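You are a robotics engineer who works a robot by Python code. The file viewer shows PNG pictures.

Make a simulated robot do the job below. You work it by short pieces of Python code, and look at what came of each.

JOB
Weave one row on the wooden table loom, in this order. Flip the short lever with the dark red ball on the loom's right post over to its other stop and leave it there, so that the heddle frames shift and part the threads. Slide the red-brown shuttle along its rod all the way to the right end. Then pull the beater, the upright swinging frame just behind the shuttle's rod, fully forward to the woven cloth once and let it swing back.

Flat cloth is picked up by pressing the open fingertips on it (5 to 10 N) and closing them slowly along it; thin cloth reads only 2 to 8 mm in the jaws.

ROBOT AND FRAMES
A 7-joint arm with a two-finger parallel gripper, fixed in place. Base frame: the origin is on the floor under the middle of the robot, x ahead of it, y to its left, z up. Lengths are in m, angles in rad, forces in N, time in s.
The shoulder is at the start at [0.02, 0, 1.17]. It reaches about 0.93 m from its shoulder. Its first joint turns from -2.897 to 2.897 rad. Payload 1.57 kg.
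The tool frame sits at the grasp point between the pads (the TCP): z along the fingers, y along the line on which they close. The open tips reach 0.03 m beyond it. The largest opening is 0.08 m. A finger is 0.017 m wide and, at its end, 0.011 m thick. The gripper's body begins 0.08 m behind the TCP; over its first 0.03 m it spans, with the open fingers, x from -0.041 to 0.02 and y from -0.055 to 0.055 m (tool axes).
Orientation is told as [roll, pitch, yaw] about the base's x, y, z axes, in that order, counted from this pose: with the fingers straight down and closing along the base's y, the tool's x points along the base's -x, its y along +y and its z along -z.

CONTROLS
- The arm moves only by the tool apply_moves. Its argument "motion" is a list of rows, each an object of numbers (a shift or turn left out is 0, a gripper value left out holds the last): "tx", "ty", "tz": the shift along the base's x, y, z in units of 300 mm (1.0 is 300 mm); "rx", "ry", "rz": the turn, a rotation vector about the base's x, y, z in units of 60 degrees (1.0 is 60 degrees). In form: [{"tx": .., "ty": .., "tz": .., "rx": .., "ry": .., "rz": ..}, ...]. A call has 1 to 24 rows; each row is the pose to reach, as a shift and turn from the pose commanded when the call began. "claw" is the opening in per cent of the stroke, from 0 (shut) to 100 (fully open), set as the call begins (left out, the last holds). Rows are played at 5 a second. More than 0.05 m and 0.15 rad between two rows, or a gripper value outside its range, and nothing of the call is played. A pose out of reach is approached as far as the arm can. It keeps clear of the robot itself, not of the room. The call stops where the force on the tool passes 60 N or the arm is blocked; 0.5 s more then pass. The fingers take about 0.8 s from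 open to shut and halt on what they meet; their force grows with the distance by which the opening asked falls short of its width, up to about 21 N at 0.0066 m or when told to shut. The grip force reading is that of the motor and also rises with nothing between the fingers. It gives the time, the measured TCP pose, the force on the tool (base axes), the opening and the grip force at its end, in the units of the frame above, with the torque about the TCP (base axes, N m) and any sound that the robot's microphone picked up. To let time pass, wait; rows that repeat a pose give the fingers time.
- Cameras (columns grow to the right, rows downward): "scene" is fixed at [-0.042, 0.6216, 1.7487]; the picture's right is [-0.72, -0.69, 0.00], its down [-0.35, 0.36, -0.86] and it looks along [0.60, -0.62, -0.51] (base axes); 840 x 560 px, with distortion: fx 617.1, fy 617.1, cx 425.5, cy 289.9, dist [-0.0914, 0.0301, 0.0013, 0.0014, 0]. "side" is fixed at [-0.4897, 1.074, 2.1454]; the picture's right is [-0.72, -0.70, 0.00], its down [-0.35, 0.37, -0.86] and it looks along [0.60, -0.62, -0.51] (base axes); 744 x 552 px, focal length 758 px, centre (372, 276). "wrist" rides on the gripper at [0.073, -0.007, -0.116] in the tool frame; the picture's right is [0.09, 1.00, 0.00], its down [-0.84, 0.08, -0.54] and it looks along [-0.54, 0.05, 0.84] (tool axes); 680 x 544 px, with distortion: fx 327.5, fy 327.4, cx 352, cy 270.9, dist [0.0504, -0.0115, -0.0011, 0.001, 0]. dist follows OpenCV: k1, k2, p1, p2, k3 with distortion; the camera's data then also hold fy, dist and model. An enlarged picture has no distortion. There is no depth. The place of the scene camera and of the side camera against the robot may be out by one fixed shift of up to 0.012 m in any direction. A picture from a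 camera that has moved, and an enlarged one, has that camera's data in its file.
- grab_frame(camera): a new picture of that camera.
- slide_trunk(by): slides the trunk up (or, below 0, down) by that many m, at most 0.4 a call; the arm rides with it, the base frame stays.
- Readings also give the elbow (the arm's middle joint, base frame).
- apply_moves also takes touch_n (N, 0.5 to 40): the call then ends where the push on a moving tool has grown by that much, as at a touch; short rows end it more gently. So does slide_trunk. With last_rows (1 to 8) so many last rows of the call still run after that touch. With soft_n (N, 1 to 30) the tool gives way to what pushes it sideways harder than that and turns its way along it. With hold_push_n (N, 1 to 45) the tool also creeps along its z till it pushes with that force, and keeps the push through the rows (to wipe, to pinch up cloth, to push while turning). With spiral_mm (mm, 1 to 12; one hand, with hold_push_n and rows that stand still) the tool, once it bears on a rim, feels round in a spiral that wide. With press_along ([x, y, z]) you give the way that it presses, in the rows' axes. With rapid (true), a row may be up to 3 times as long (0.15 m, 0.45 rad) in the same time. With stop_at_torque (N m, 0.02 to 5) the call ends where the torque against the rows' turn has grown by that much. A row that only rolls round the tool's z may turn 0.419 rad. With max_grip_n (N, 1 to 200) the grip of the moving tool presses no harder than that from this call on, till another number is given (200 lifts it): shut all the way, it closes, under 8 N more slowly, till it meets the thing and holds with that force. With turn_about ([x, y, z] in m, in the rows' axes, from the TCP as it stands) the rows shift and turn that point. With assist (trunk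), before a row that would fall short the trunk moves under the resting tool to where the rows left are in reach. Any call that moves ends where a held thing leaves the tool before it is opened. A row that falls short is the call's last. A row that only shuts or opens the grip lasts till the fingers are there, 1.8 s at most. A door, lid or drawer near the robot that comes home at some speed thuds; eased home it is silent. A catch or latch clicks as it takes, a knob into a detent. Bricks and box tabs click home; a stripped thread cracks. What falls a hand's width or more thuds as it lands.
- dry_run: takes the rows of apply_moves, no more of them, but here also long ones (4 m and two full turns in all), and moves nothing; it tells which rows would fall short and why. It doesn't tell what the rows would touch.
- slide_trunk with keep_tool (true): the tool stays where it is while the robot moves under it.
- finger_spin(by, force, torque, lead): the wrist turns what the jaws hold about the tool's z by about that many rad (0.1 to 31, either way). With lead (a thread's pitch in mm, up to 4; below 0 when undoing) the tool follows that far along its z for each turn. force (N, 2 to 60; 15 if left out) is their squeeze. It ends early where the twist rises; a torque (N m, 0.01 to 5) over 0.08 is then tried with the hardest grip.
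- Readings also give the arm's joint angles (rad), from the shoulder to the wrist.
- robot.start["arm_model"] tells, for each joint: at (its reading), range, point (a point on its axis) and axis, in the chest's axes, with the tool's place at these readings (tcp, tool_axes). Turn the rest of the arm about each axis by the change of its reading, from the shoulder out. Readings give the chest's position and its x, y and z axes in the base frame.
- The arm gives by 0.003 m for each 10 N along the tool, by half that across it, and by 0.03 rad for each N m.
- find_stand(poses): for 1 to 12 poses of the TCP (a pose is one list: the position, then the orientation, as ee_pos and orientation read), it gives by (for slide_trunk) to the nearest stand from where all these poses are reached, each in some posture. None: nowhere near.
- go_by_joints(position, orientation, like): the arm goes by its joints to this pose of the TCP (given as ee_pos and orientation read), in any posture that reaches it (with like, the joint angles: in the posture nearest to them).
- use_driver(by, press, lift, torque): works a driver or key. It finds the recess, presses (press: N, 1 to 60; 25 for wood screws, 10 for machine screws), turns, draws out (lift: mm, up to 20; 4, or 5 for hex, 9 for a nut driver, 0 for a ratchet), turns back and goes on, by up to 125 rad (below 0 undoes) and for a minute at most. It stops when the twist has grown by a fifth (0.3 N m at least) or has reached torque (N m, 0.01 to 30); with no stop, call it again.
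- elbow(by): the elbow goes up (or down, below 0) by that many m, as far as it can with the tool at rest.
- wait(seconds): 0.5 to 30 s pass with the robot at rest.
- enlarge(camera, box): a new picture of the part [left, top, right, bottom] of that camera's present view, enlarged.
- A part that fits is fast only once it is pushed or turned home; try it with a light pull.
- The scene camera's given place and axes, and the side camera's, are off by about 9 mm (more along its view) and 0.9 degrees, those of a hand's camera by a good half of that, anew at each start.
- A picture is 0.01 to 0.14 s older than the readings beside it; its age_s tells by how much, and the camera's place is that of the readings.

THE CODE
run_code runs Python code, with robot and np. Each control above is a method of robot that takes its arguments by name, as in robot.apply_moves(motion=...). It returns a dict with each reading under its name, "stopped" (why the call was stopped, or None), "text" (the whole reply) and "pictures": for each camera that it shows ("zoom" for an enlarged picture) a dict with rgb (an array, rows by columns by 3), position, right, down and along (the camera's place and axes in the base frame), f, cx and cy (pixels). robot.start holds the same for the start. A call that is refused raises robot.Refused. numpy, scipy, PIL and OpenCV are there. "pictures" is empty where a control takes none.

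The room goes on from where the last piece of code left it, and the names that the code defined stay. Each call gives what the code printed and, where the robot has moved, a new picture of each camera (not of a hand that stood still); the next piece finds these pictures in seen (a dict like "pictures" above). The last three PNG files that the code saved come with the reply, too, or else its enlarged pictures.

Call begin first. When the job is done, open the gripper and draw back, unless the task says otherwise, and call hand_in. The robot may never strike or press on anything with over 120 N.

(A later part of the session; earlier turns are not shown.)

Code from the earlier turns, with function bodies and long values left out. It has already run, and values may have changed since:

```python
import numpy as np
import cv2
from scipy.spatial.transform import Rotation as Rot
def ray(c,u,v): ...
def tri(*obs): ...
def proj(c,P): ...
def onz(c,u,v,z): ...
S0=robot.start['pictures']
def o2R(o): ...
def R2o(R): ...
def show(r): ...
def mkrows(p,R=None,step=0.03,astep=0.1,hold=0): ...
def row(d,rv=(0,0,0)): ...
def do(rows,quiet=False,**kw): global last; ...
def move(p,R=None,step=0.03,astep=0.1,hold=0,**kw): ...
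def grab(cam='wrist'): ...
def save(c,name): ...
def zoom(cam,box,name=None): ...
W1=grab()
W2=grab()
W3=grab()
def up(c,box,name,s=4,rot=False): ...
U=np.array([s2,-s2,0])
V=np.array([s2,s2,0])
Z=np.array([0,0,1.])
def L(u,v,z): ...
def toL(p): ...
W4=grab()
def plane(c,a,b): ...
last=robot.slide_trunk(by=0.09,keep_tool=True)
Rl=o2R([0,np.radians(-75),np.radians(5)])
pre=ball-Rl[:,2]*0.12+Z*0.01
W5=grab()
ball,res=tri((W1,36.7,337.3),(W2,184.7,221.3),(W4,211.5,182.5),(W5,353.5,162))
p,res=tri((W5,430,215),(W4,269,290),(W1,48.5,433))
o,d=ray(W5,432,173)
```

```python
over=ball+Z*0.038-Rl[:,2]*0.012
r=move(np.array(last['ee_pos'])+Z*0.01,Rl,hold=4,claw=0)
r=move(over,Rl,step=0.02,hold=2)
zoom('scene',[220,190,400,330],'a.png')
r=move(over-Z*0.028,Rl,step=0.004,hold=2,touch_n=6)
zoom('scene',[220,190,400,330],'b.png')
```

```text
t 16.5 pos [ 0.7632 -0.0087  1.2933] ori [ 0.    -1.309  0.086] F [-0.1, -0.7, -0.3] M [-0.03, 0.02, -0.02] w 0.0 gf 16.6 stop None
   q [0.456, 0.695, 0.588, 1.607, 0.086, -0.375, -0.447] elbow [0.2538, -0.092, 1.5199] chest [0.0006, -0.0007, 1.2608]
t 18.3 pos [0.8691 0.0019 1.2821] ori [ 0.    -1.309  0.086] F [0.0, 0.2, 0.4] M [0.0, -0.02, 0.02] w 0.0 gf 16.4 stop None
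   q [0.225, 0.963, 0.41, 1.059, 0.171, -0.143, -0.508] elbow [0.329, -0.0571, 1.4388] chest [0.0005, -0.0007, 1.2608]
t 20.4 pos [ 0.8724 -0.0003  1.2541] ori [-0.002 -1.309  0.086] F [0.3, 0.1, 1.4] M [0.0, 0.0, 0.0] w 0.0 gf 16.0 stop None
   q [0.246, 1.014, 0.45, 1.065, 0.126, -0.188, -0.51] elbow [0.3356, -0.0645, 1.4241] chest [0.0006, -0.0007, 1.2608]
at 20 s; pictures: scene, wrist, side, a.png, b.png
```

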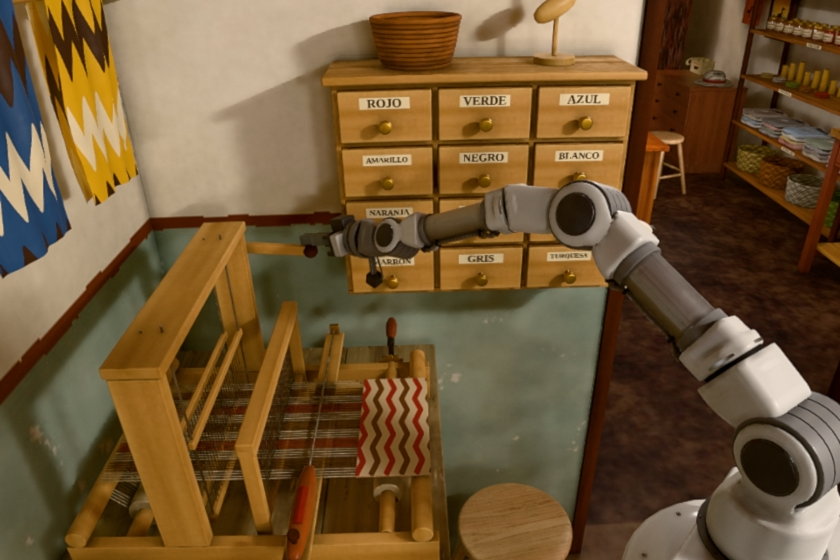

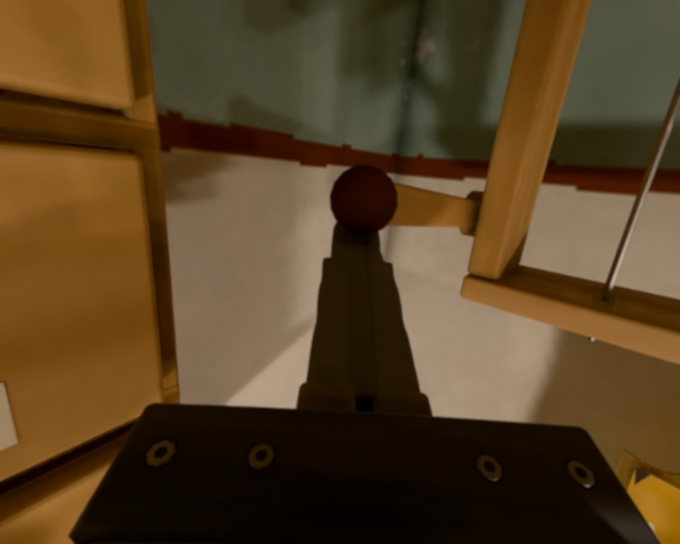

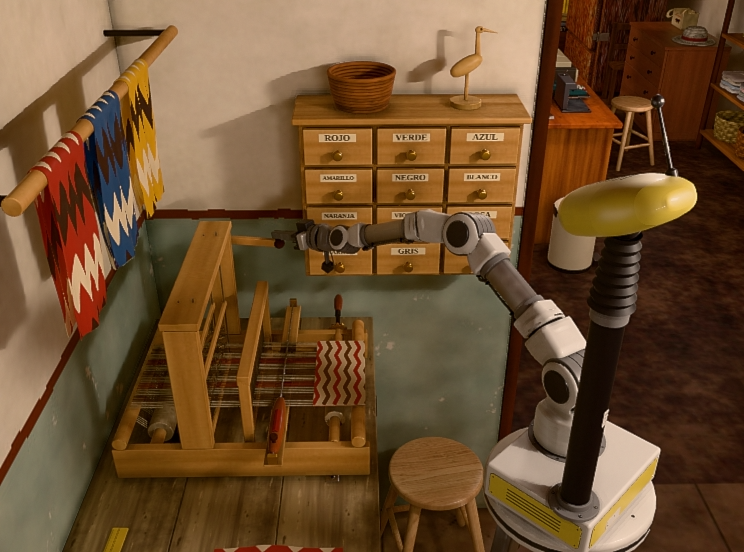

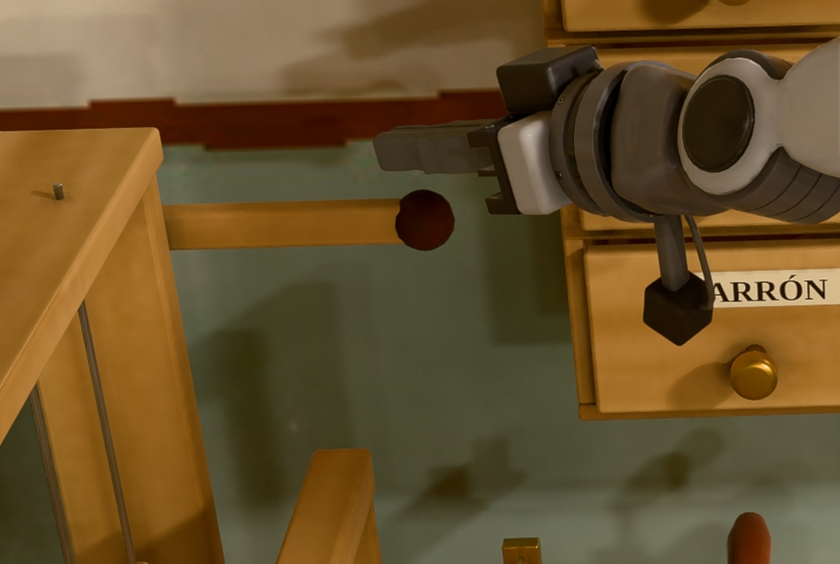

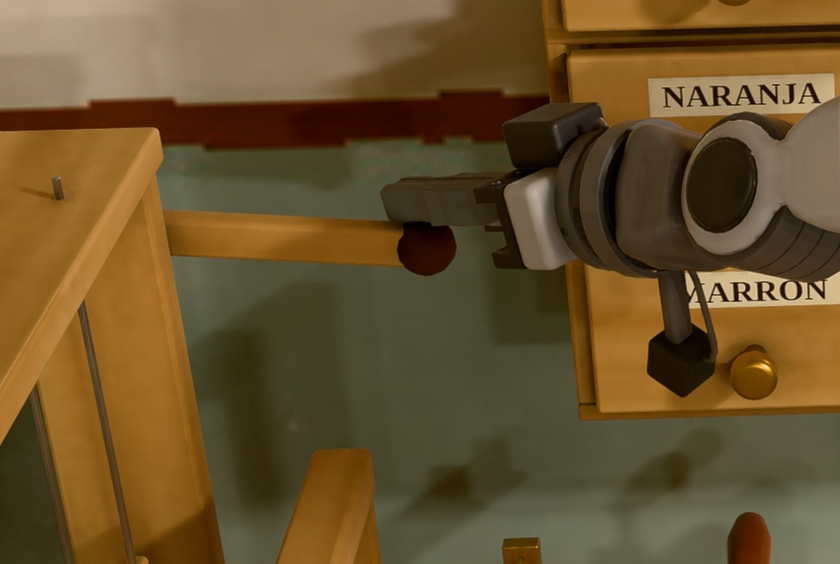

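```python
PV,PZ,RL,UL=0.80,1.241,0.175,0.6222
def ballat(th): return L(UL,PV-RL*np.cos(th),PZ-RL*np.sin(th))
def path(ps,Rs=None):
    p0=np.array(last['ee_pos']);Rc=o2R(last['orientation'])
    return [row(np.array(p)-p0,(0,0,0) if Rs is None else Rot.from_matrix(Rs[i]@Rc.T).as_rotvec()) for i,p in enumerate(ps)]
def push(th0,th1,yaw0,yaw1,n=8,tn=6):
    ps=[];Rs=[]
    for k in range(1,n+1):
        th=np.radians(th0+(th1-th0)*k/n);R=o2R([0,np.radians(-75),np.radians(yaw0+(yaw1-yaw0)*k/n)])
        ps.append(ballat(th)+Z*0.0235-R[:,2]*0.013);Rs.append(R)
    rows=path(ps,Rs)
    return do(rows+[rows[-1]]*2,touch_n=tn)
r=push(4.5,15,5,7);zoom('scene',[220,200,400,380],'a.png')
if not r['stopped']:
    r=push(15,25,7,11);zoom('scene',[220,200,400,380],'b.png')
```

```text
t 22.6 pos [0.8726 0.0061 1.222 ] ori [ 0.003 -1.307  0.123] F [-0.3, -0.1, 1.5] M [-0.01, -0.02, -0.01] w 0.0 gf 16.8 stop None
   q [0.302, 1.091, 0.564, 1.063, 0.002, -0.213, -0.513] elbow [0.3408, -0.0812, 1.402] chest [0.0006, -0.0006, 1.2608]
t 24.9 pos [0.8799 0.0083 1.1993] ori [ 0.012 -1.317  0.17 ] F [-3.0, -0.6, 2.5] M [0.03, -0.03, 0.03] w 0.0 gf 16.9 stop stopped in row 9: the force on the tool changed by as much as was asked; the commanded pose now lies on the row's line, as far along as the tool got
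   q [0.354, 1.197, 0.705, 0.998, -0.155, -0.183, -0.527] elbow [0.3509, -0.0999, 1.3685] chest [0.0001, -0.0009, 1.2608]
at 25 s; pictures: scene, wrist, side, a.png, b.png
```

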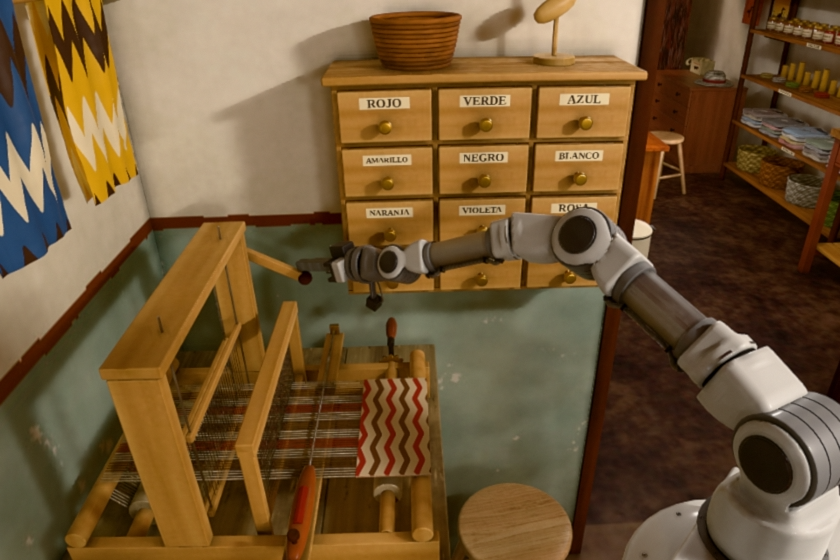

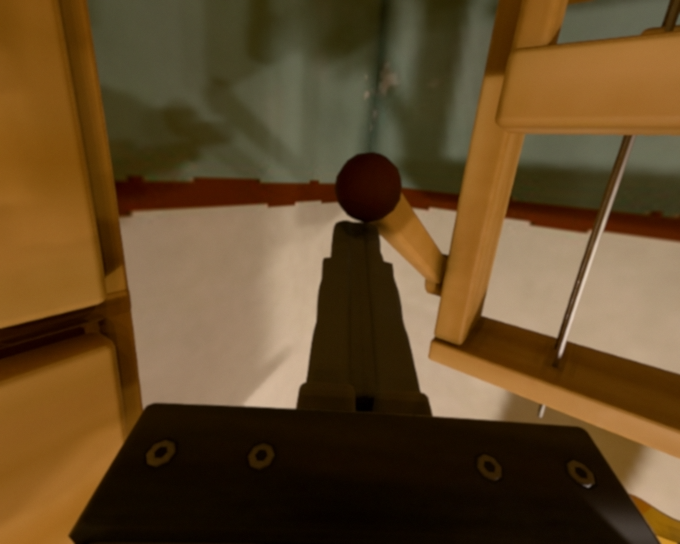

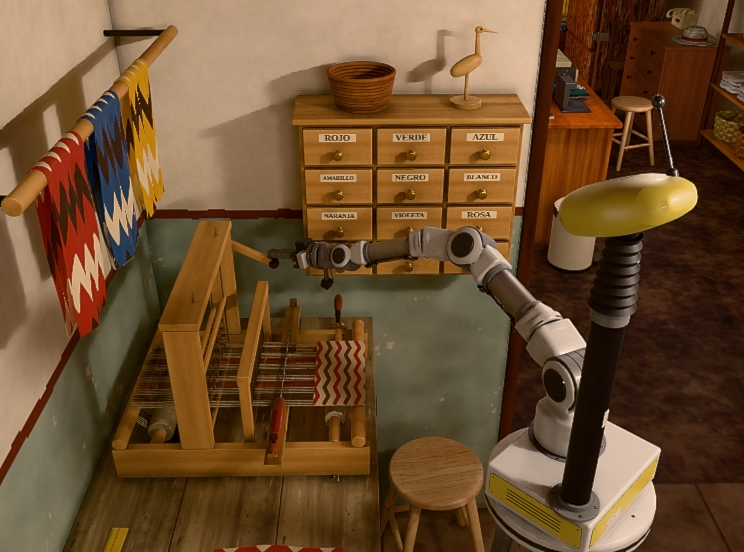

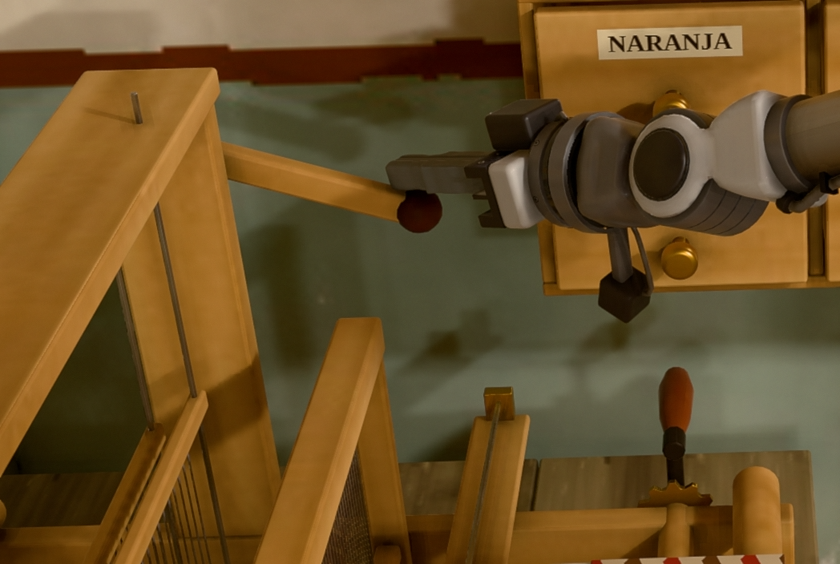

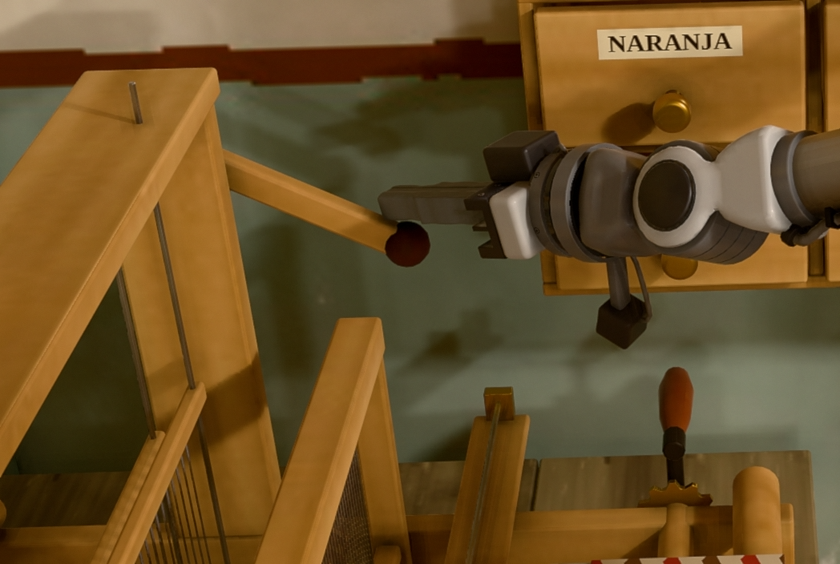

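```python
def ballpx(name=None):
    c=zoom('scene',[240,220,340,320],name)
    im=cv2.GaussianBlur(c['rgb'],(5,5),0).astype(float)
    m=((im[...,0]>2.2*im[...,1])&(im[...,0]>25)&(im[...,0]<130)).astype(np.uint8)
    m=cv2.morphologyEx(m,cv2.MORPH_OPEN,np.ones((9,9),np.uint8))
    n,lab,st,ce=cv2.connectedComponentsWithStats(m)
    out=[]
    for i in range(1,n):
        if 800<st[i,4]<9000 and 0.6<st[i,2]/st[i,3]<1.6:
            o,d=ray(c,*ce[i]);out.append((ce[i],st[i,4],toL(o+d*(UL-o@U)/(d@U))))
    return out
o,d=ray(S0['scene'],310,244);b0=toL(o+d*(UL-o@U)/(d@U));print('start',b0)
print(ballpx('a.png'))
p=np.array(last['ee_pos'])
r=move(p+Z*0.015-V*0.006,None,step=0.005,hold=3)
print(ballpx('b.png'))
```

```text
start [0.6222 0.6144 1.2164]
[(array([507.1897, 334.9774]), np.int32(3585), array([0.6222, 0.6318, 1.1373]))]
t 26.4 pos [0.8774 0.005  1.215 ] ori [ 0.012 -1.315  0.171] F [0.6, -0.7, -0.1] M [-0.01, 0.0, -0.01] w 0.0 gf 16.4 stop None
   q [0.367, 1.159, 0.698, 1.025, -0.143, -0.171, -0.52] elbow [0.345, -0.1015, 1.3792] chest [0.0006, -0.0007, 1.2608]
[(array([508.6312, 329.1058]), np.int32(4357), array([0.6222, 0.6311, 1.1397]))]
at 26 s; pictures: scene, wrist, side, a.png, b.png
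```

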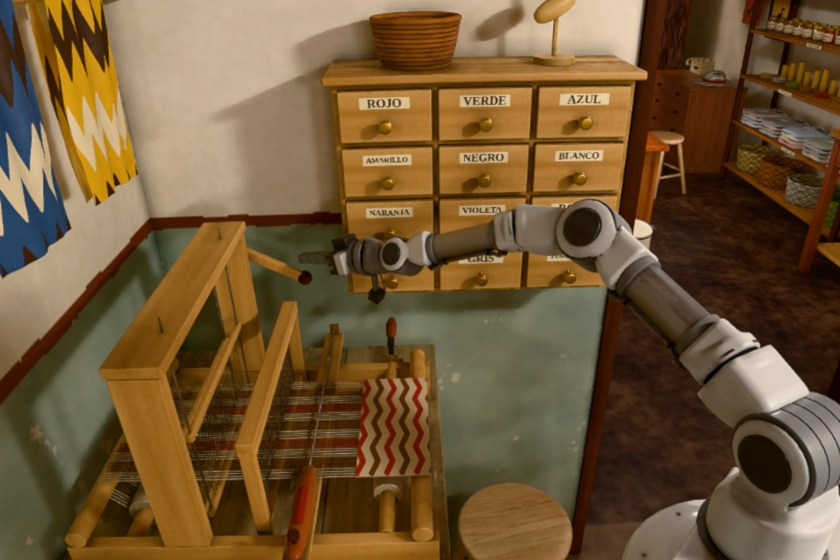

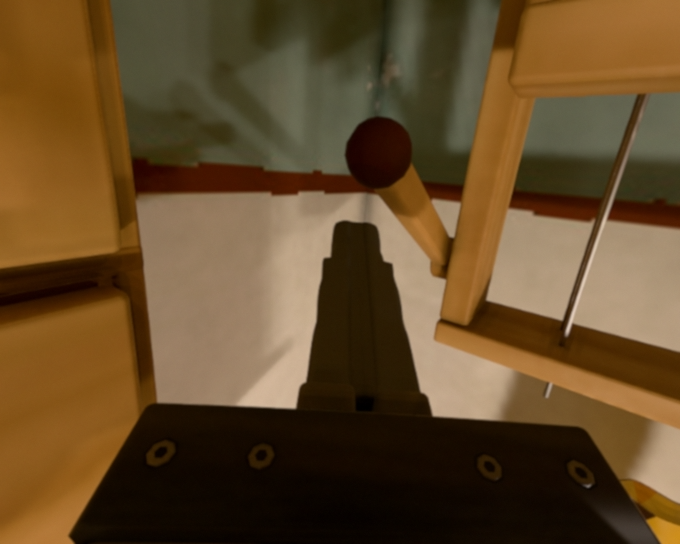

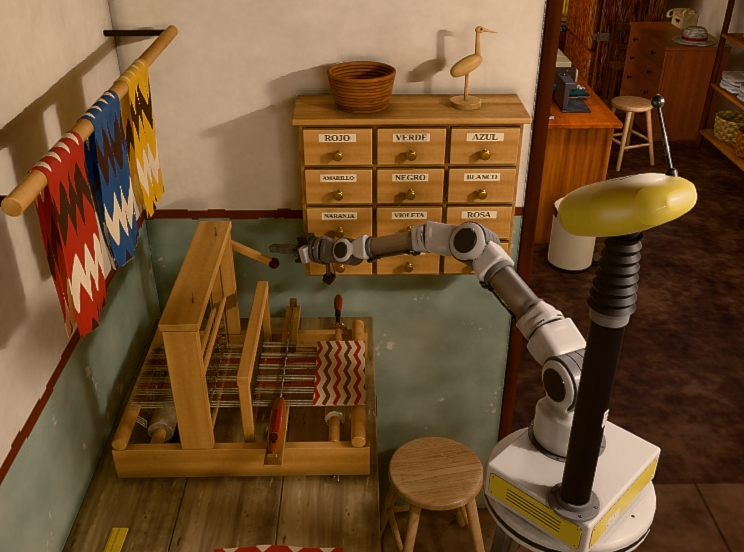

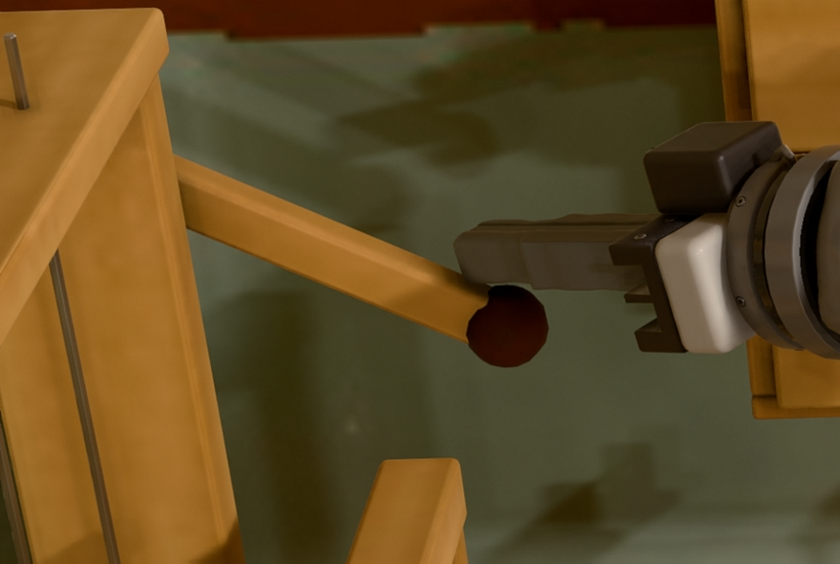

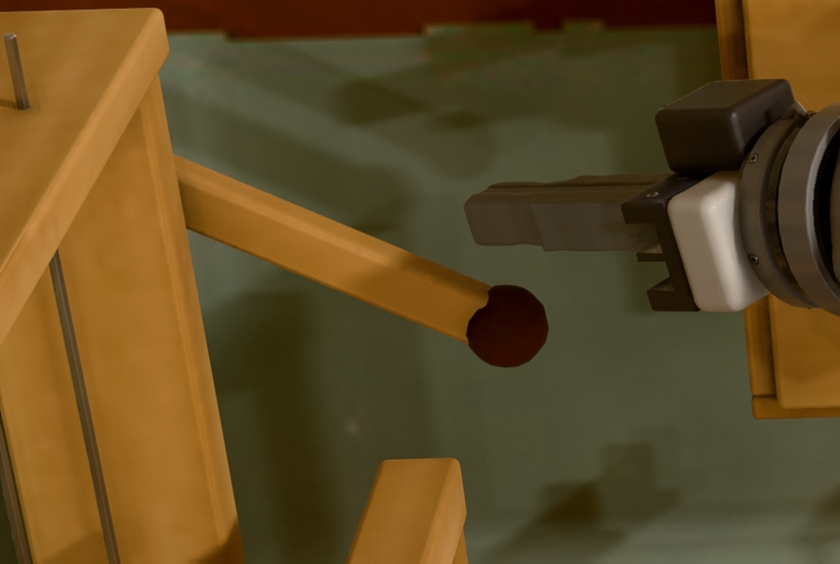

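```python
w=seen['wrist'];o,d=ray(w,379-3,152-1)
for u in (0.620,0.622,0.625): print(toL(o+d*(u-o@U)/(d@U)))
b=L(0.6225,0.641,1.167);print(proj(w,b))
Rp=o2R([0,np.radians(-75),np.radians(12)])
th=np.radians(25);tan=V*np.sin(th)-Z*np.cos(th)
c0=b-Rp[:,2]*0.021-Rp[:,0]*0.0225
r=move(c0-tan*0.012,Rp,step=0.005,hold=2)
r=move(c0+tan*0.015,Rp,step=0.002,hold=2,touch_n=7)
print(toL(c0),toL(last['ee_pos']))
print(ballpx('b.png'))
```

```text
[0.62   0.6379 1.1656]
[0.622  0.6414 1.1654]
[0.625  0.6467 1.1652]
[374.0699 154.8995]
t 27.5 pos [0.8755 0.0071 1.2014] ori [ 0.015 -1.303  0.192] F [0.5, 0.5, 0.2] M [0.0, 0.08, 0.0] w 0.0 gf 15.8 stop None
   q [0.393, 1.192, 0.754, 1.023, -0.201, -0.15, -0.529] elbow [0.3461, -0.1115, 1.3695] chest [0.0006, -0.0008, 1.2608]
t 29.5 pos [0.8783 0.0089 1.1988] ori [-0.017 -1.319  0.222] F [-2.3, -0.9, 1.9] M [0.05, -0.04, 0.01] w 0.0 gf 16.8 stop stopped in row 7: the force on the tool changed by as much as was asked; the commanded pose now lies on the row's line, as far along as the tool got
   q [0.386, 1.211, 0.759, 1.009, -0.215, -0.169, -0.534] elbow [0.3533, -0.1074, 1.363] chest [0.0002, -0.0008, 1.2608]
[0.6146 0.6289 1.1942] [0.6148 0.6273 1.1988]
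[(array([507.2817, 335.6738]), np.int32(3482), array([0.6222, 0.6318, 1.137 ]))]
at 30 s; pictures: scene, wrist, side, b.png
```

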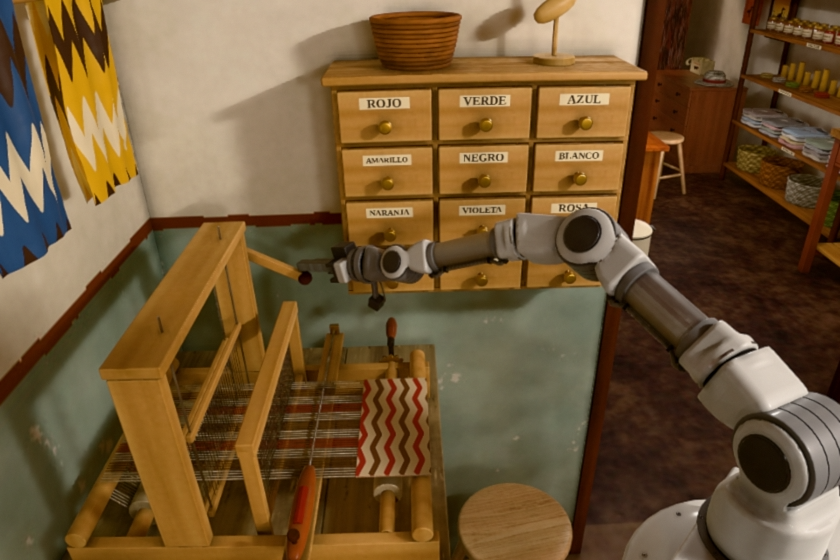

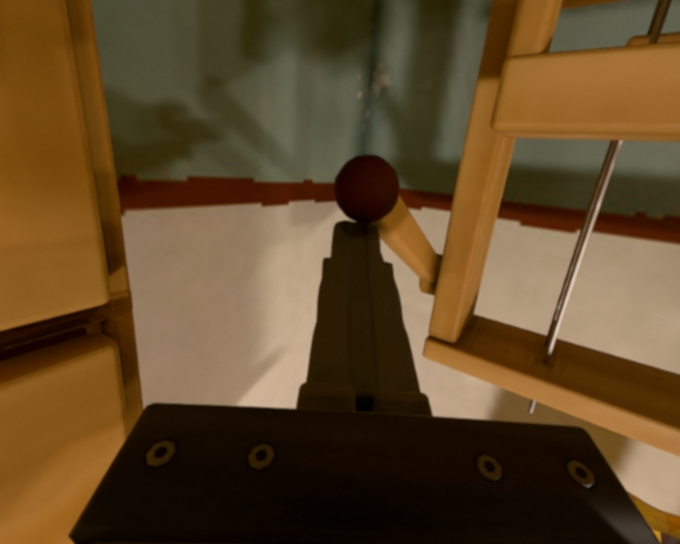

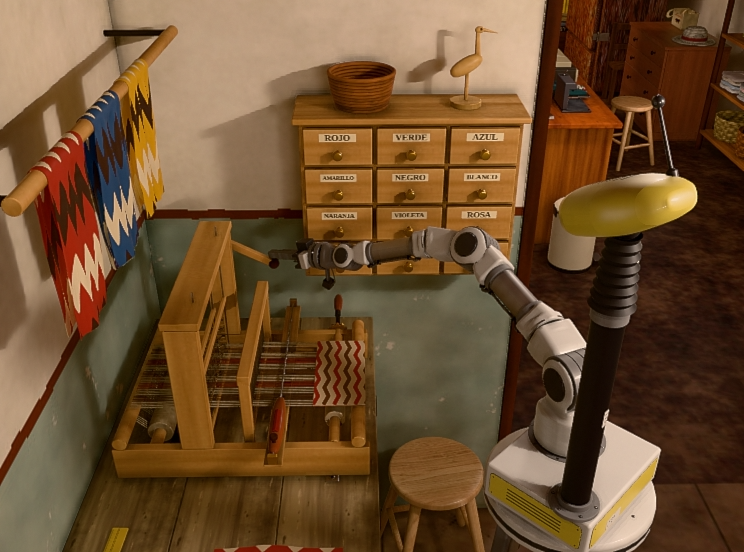

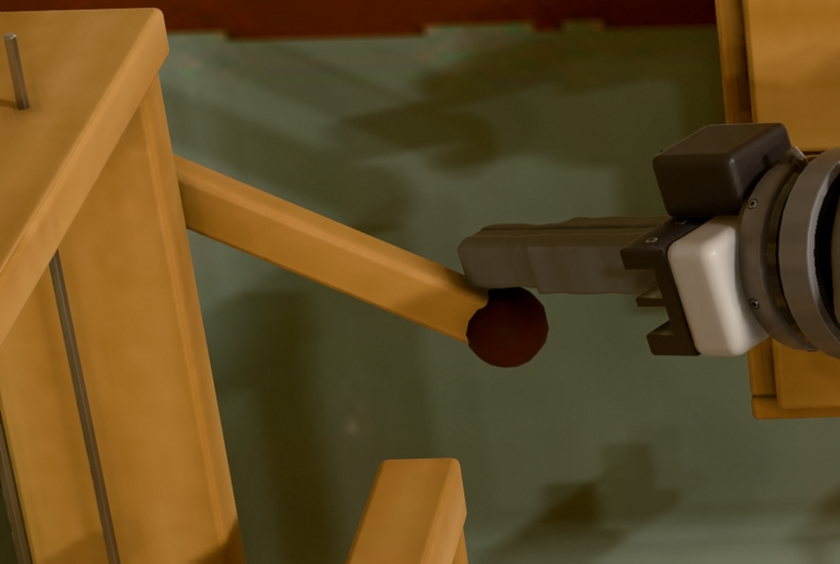

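```python
p=np.array(last['ee_pos'])
r=move(p+Z*0.006-V*0.005+U*0.001,Rp,step=0.004,hold=2)
p=np.array(last['ee_pos'])
r=move(p-Z*0.022,None,step=0.002,hold=2,touch_n=11)
print(ballpx('a.png'))
p=np.array(last['ee_pos'])
r=move(p+Z*0.02-V*0.006,None,step=0.007,hold=1)
print(ballpx())
r=move([0.68,0.03,1.30],o2R([0,np.radians(-65),np.radians(12)]),hold=1)
zoom('scene',[130,280,450,560],'b.png')
```

```text
t 30.4 pos [0.8747 0.0043 1.2021] ori [ 0.001 -1.303  0.214] F [-1.0, 0.4, 0.4] M [0.0, 0.02, 0.07] w 0.0 gf 16.4 stop None
   q [0.401, 1.199, 0.77, 1.019, -0.22, -0.143, -0.531] elbow [0.3463, -0.1151, 1.3697] chest [0.0007, -0.0007, 1.2608]
t 33.1 pos [0.8749 0.0012 1.1956] ori [ 0.027 -1.309  0.184] F [-2.3, -1.6, 0.6] M [0.0, -0.02, -0.02] w 0.0 gf 16.6 stop stopped in row 11: the force on the tool changed by as much as was asked; the commanded pose now lies on the row's line, as far along as the tool got
   q [0.407, 1.213, 0.777, 1.019, -0.229, -0.157, -0.529] elbow [0.3457, -0.1163, 1.3628] chest [0.0002, -0.0008, 1.2607]
[(array([506.371 , 334.5285]), np.int32(3633), array([0.6222, 0.6321, 1.1374]))]
t 34.1 pos [0.8718 0.     1.2148] ori [ 0.006 -1.301  0.202] F [-0.1, 0.0, 0.5] M [-0.01, -0.01, 0.0] w 0.0 gf 16.4 stop None
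   q [0.408, 1.162, 0.75, 1.042, -0.201, -0.138, -0.517] elbow [0.3417, -0.1138, 1.3832] chest [0.0006, -0.0007, 1.2608]
[(array([508.2937, 327.1302]), np.int32(4607), array([0.6222, 0.6311, 1.1405]))]
t 36.3 pos [0.6779 0.0308 1.2982] ori [ 0.007 -1.129  0.209] F [0.3, 0.1, -0.4] M [0.01, 0.01, -0.02] w 0.0 gf 16.4 stop None
   q [0.592, 0.489, 0.719, 1.841, 0.016, -0.187, -0.36] elbow [0.1937, -0.0853, 1.5655] chest [0.0007, -0.0006, 1.2608]
at 36 s; pictures: scene, wrist, side, a.png, b.png
```

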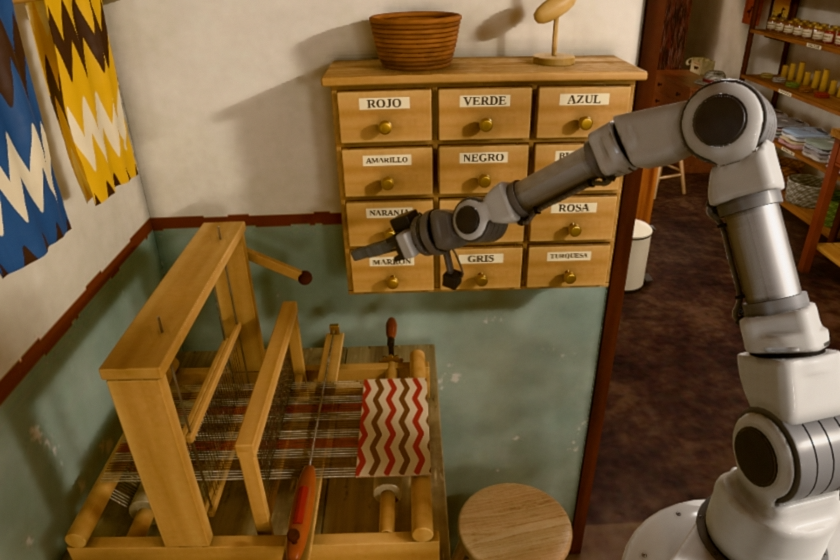

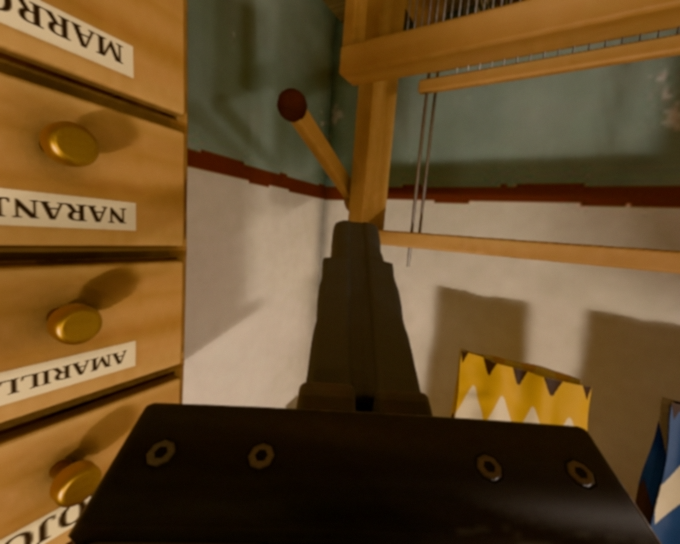

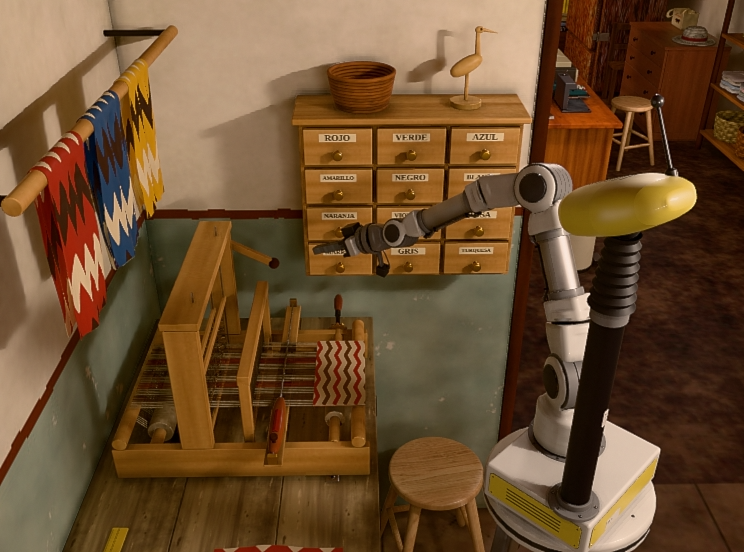

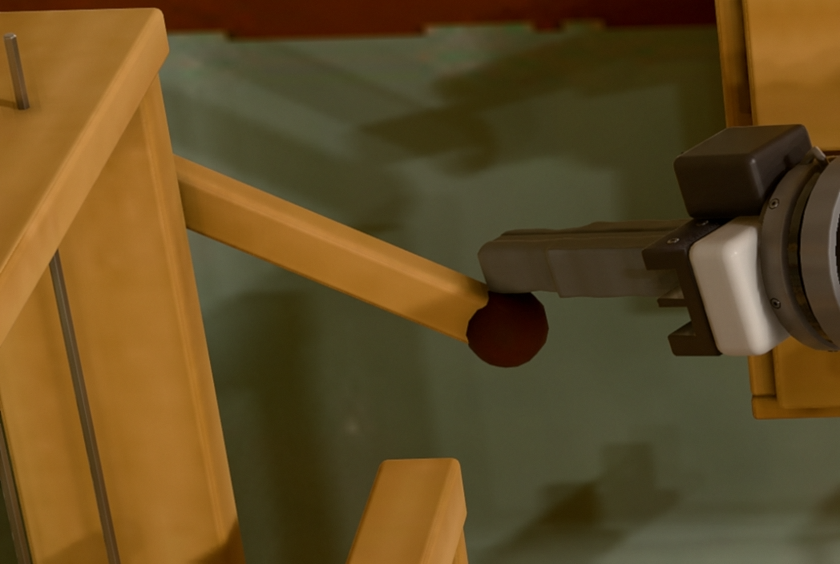

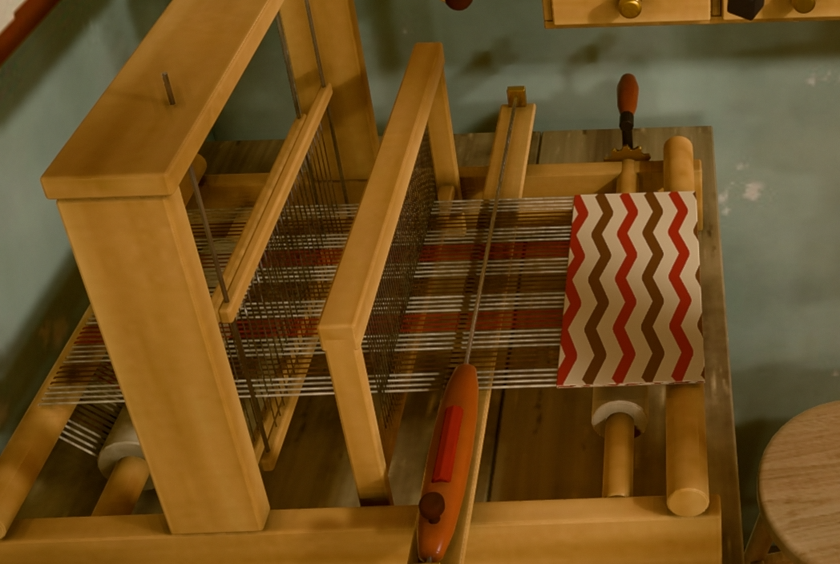

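```python
Rs=o2R([0,np.radians(-25),np.radians(45)])
r=move(L(0.30,0.52,1.30),o2R([0,np.radians(-35),np.radians(35)]),claw=60)
tgt=L(0.20,0.56,1.15)
print(robot.dry_run(motion=mkrows(tgt,Rs))['text'])
r=move(tgt,Rs,hold=2)
W6=grab();save(W6,'a.png')
r=move(L(0.115,0.575,1.11),Rs,hold=2)
W7=grab()
```

```text
t 38.2 pos [0.5798 0.1559 1.303 ] ori [-0.003 -0.615  0.609] F [-1.1, 0.9, 0.5] M [-0.01, 0.02, -0.04] w 0.0474 gf 0.0 stop None
   q [0.403, 0.367, 0.738, 1.7, -0.054, 0.585, -0.344] elbow [0.1703, -0.0385, 1.5897] chest [0.0007, -0.0007, 1.2608]
every row is in reach
t 40.2 pos [0.5392 0.2525 1.1507] ori [-0.002 -0.435  0.79 ] F [-0.4, 0.4, -0.3] M [0.02, 0.02, -0.02] w 0.0474 gf 0.1 stop None
   q [0.021, 0.588, 0.545, 1.766, -0.284, 0.459, -0.175] elbow [0.246, 0.0124, 1.5461] chest [0.0006, -0.0005, 1.2608]
t 41.6 pos [0.4897 0.3287 1.1081] ori [-0.002 -0.438  0.789] F [0.3, -0.1, 0.0] M [0.01, 0.04, 0.03] w 0.0474 gf 0.2 stop None
   q [-0.291, 0.611, 0.368, 1.826, -0.354, 0.325, 0.077] elbow [0.2373, 0.0788, 1.5355] chest [0.0006, -0.0008, 1.2608]
at 42 s; pictures: scene, wrist, side, a.png
```

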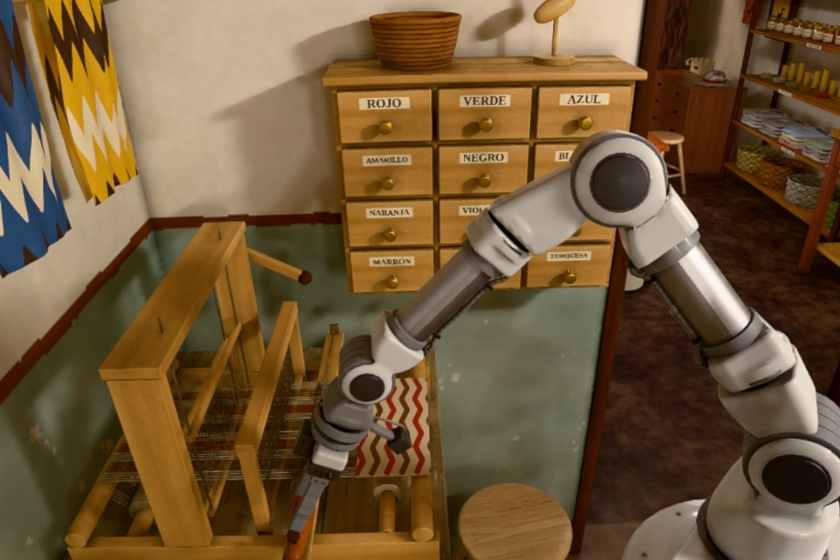

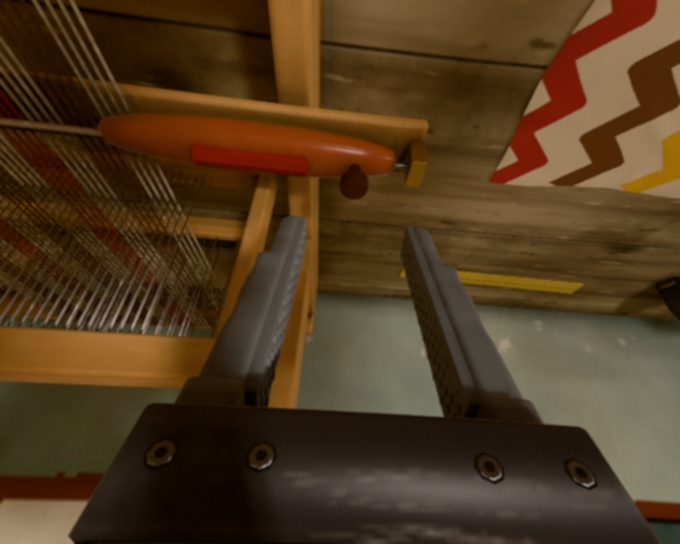

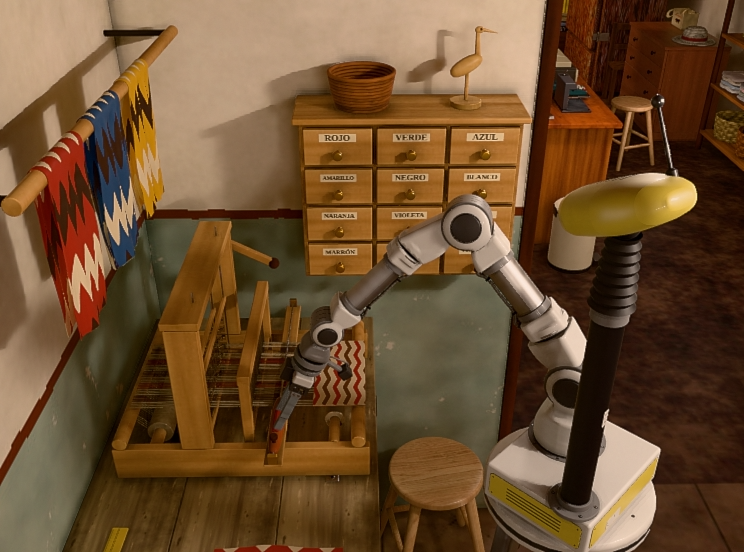

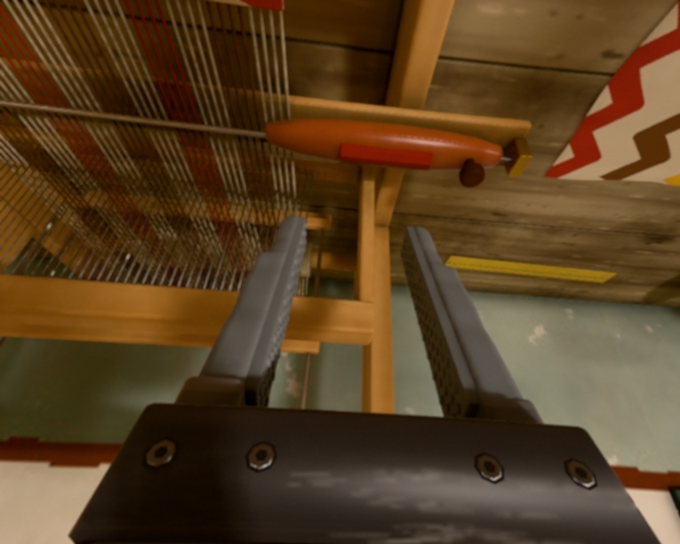

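```python
z7=zoom('wrist',[290,105,450,233],'a.png')
for nm,obs in dict(knob=((W7,354,184),(W6,472,175),(W2,556,105),(W3,388,75)),knob2=((W7,354,184),(W6,472,175)),tipR=((W7,100,131),(W6,266,135)),tipL=((W7,396,164),(W6,502,158)),brk=((W7,413,186),(W6,514,176))).items():
    p,res=tri(*obs);print(nm,p,toL(p),res)
# rod line
for c,pts in ((W7,[(2,124),(90,131)]),(W6,[(2,105),(130,118),(260,135)]),(W2,[(190,91),(300,94),(440,96)]),(W3,[(5,50),(250,58)])):
    print([toL(onz(c,*q,1.004)) for q in pts])
p,res=tri((W2,177,92),(W4,197,8));print('bracket R',toL(p),res)
```

```text
knob [0.5119 0.3502 1.0261] [0.1144 0.6096 1.0261] [0.0002 0.002  0.0017 0.0011]
knob2 [0.5091 0.3468 1.0312] [0.1147 0.6052 1.0312] [0.0001 0.0001]
tipR [0.6152 0.2366 1.0126] [0.2677 0.6023 1.0126] [0.0005 0.0005]
tipL [0.4902 0.3655 1.0094] [0.0882 0.6051 1.0094] [0. 0.]
brk [0.4882 0.3825 1.0162] [0.0748 0.6157 1.0162] [0.0003 0.0003]
[array([0.3329, 0.6117, 1.004 ]), array([0.2811, 0.6094, 1.004 ])]
[array([0.4555, 0.6104, 1.004 ]), array([0.3682, 0.6084, 1.004 ]), array([0.2747, 0.6099, 1.004 ])]
[array([0.6714, 0.6119, 1.004 ]), array([0.4985, 0.6107, 1.004 ]), array([0.2821, 0.6101, 1.004 ])]
[array([0.5935, 0.6132, 1.004 ]), array([0.2865, 0.6089, 1.004 ])]
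bracket R [0.6944 0.6192 0.9971] [0.0026 0.0026]
at 42 s; pictures: a.png
```

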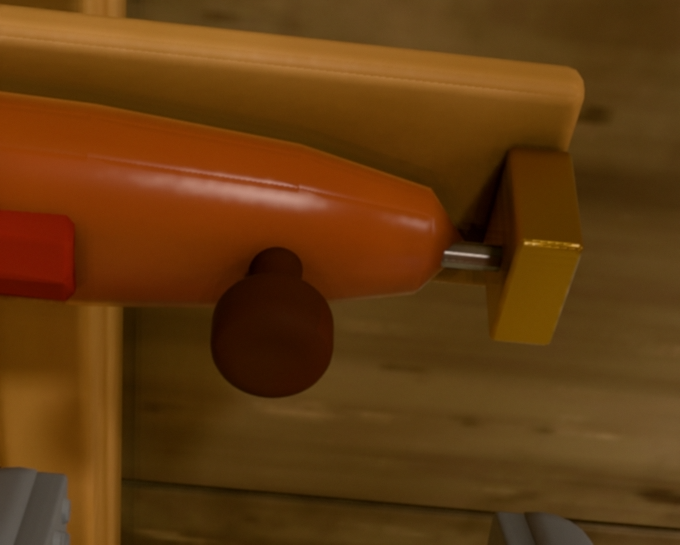

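```python
knob=L(0.1150,0.6072,1.029)
g=knob-Rs[:,2]*0.024
r=move(g-Rs[:,2]*0.025,Rs,step=0.015,hold=3,claw=42)
W8=grab();save(W8,'a.png');print(proj(W8,knob))
```

```text
t 42.8 pos [0.4938 0.3322 1.0744] ori [ 0.007 -0.437  0.777] F [0.2, 0.3, 0.5] M [-0.01, 0.02, 0.02] w 0.0335 gf 0.1 stop None
   q [-0.332, 0.684, 0.319, 1.815, -0.37, 0.255, 0.099] elbow [0.2562, 0.0934, 1.5169] chest [0.0006, -0.0007, 1.2608]
[350.292  222.4498]
at 43 s; pictures: scene, wrist, side, a.png
```

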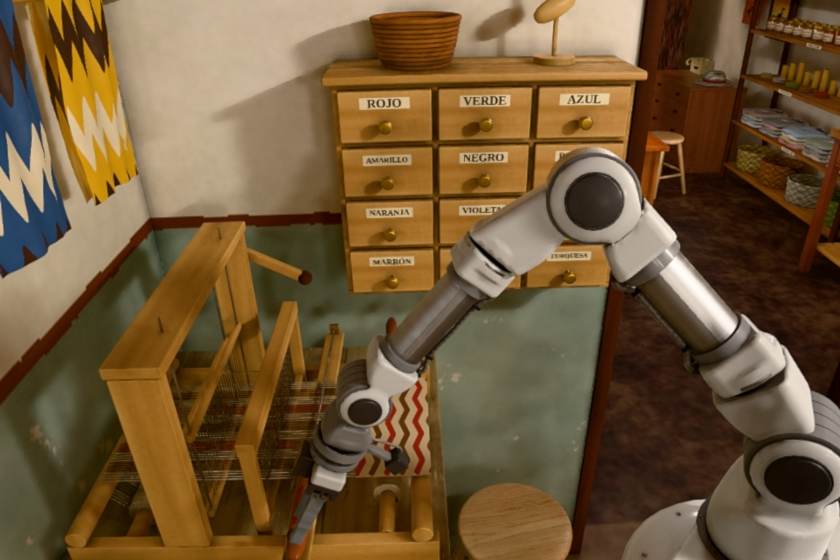

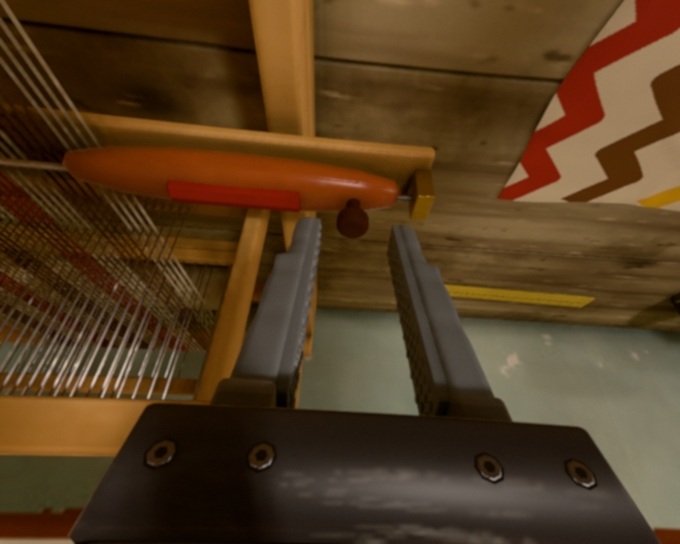

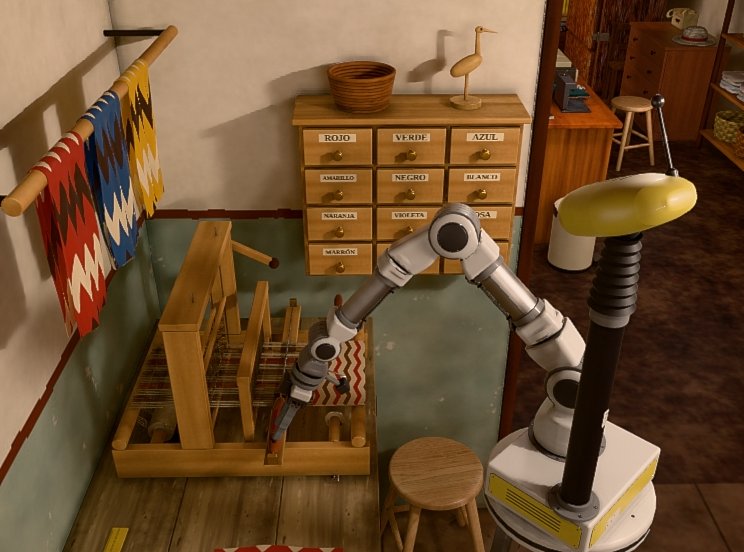

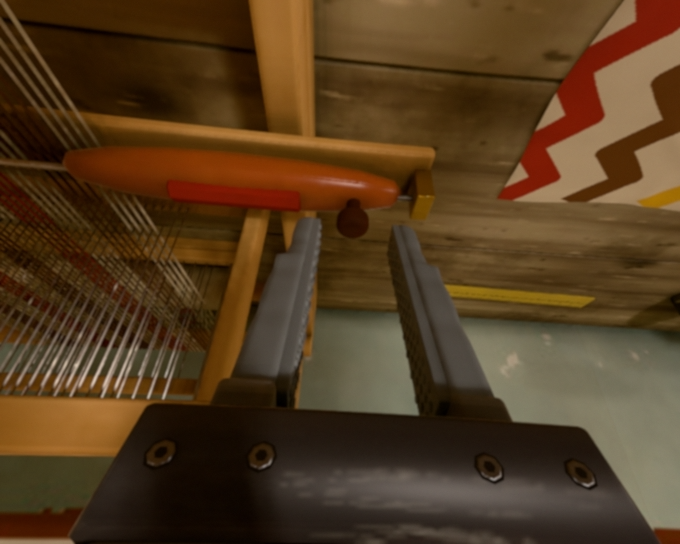

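```python
r=move(g,Rs,step=0.005,hold=2,touch_n=4)
print(toL(g),toL(last['ee_pos']))
W9=grab();print(proj(W9,knob));up(W9,(270,180,440,320),'a.png',4)
if not r['stopped']:
    r=do([row((0,0,0))]*6,claw=0,max_grip_n=12)
    zoom('wrist',[270,180,440,316],'b.png')
    zoom('side',[240,390,330,470],'c.png')
```

```text
t 44.8 pos [0.5032 0.3387 1.0507] ori [-0.003 -0.438  0.789] F [-0.5, 0.6, -0.1] M [-0.01, 0.0, -0.03] w 0.0335 gf 0.1 stop None
   q [-0.363, 0.75, 0.286, 1.766, -0.386, 0.232, 0.101] elbow [0.2669, 0.103, 1.5017] chest [0.0006, -0.0007, 1.2608]
[0.115  0.5971 1.0508] [0.1163 0.5953 1.0507]
[353.4084 244.3836]
t 46.7 pos [0.504  0.3385 1.051 ] ori [-0.003 -0.438  0.791] F [0.2, 0.3, -0.2] M [0.01, 0.02, 0.02] w 0.0177 gf 12.6 stop None
   q [-0.363, 0.749, 0.286, 1.768, -0.386, 0.234, 0.101] elbow [0.2686, 0.1031, 1.5022] chest [0.0006, -0.0007, 1.2608]
at 47 s; pictures: scene, wrist, side, a.png, b.png, c.png
```

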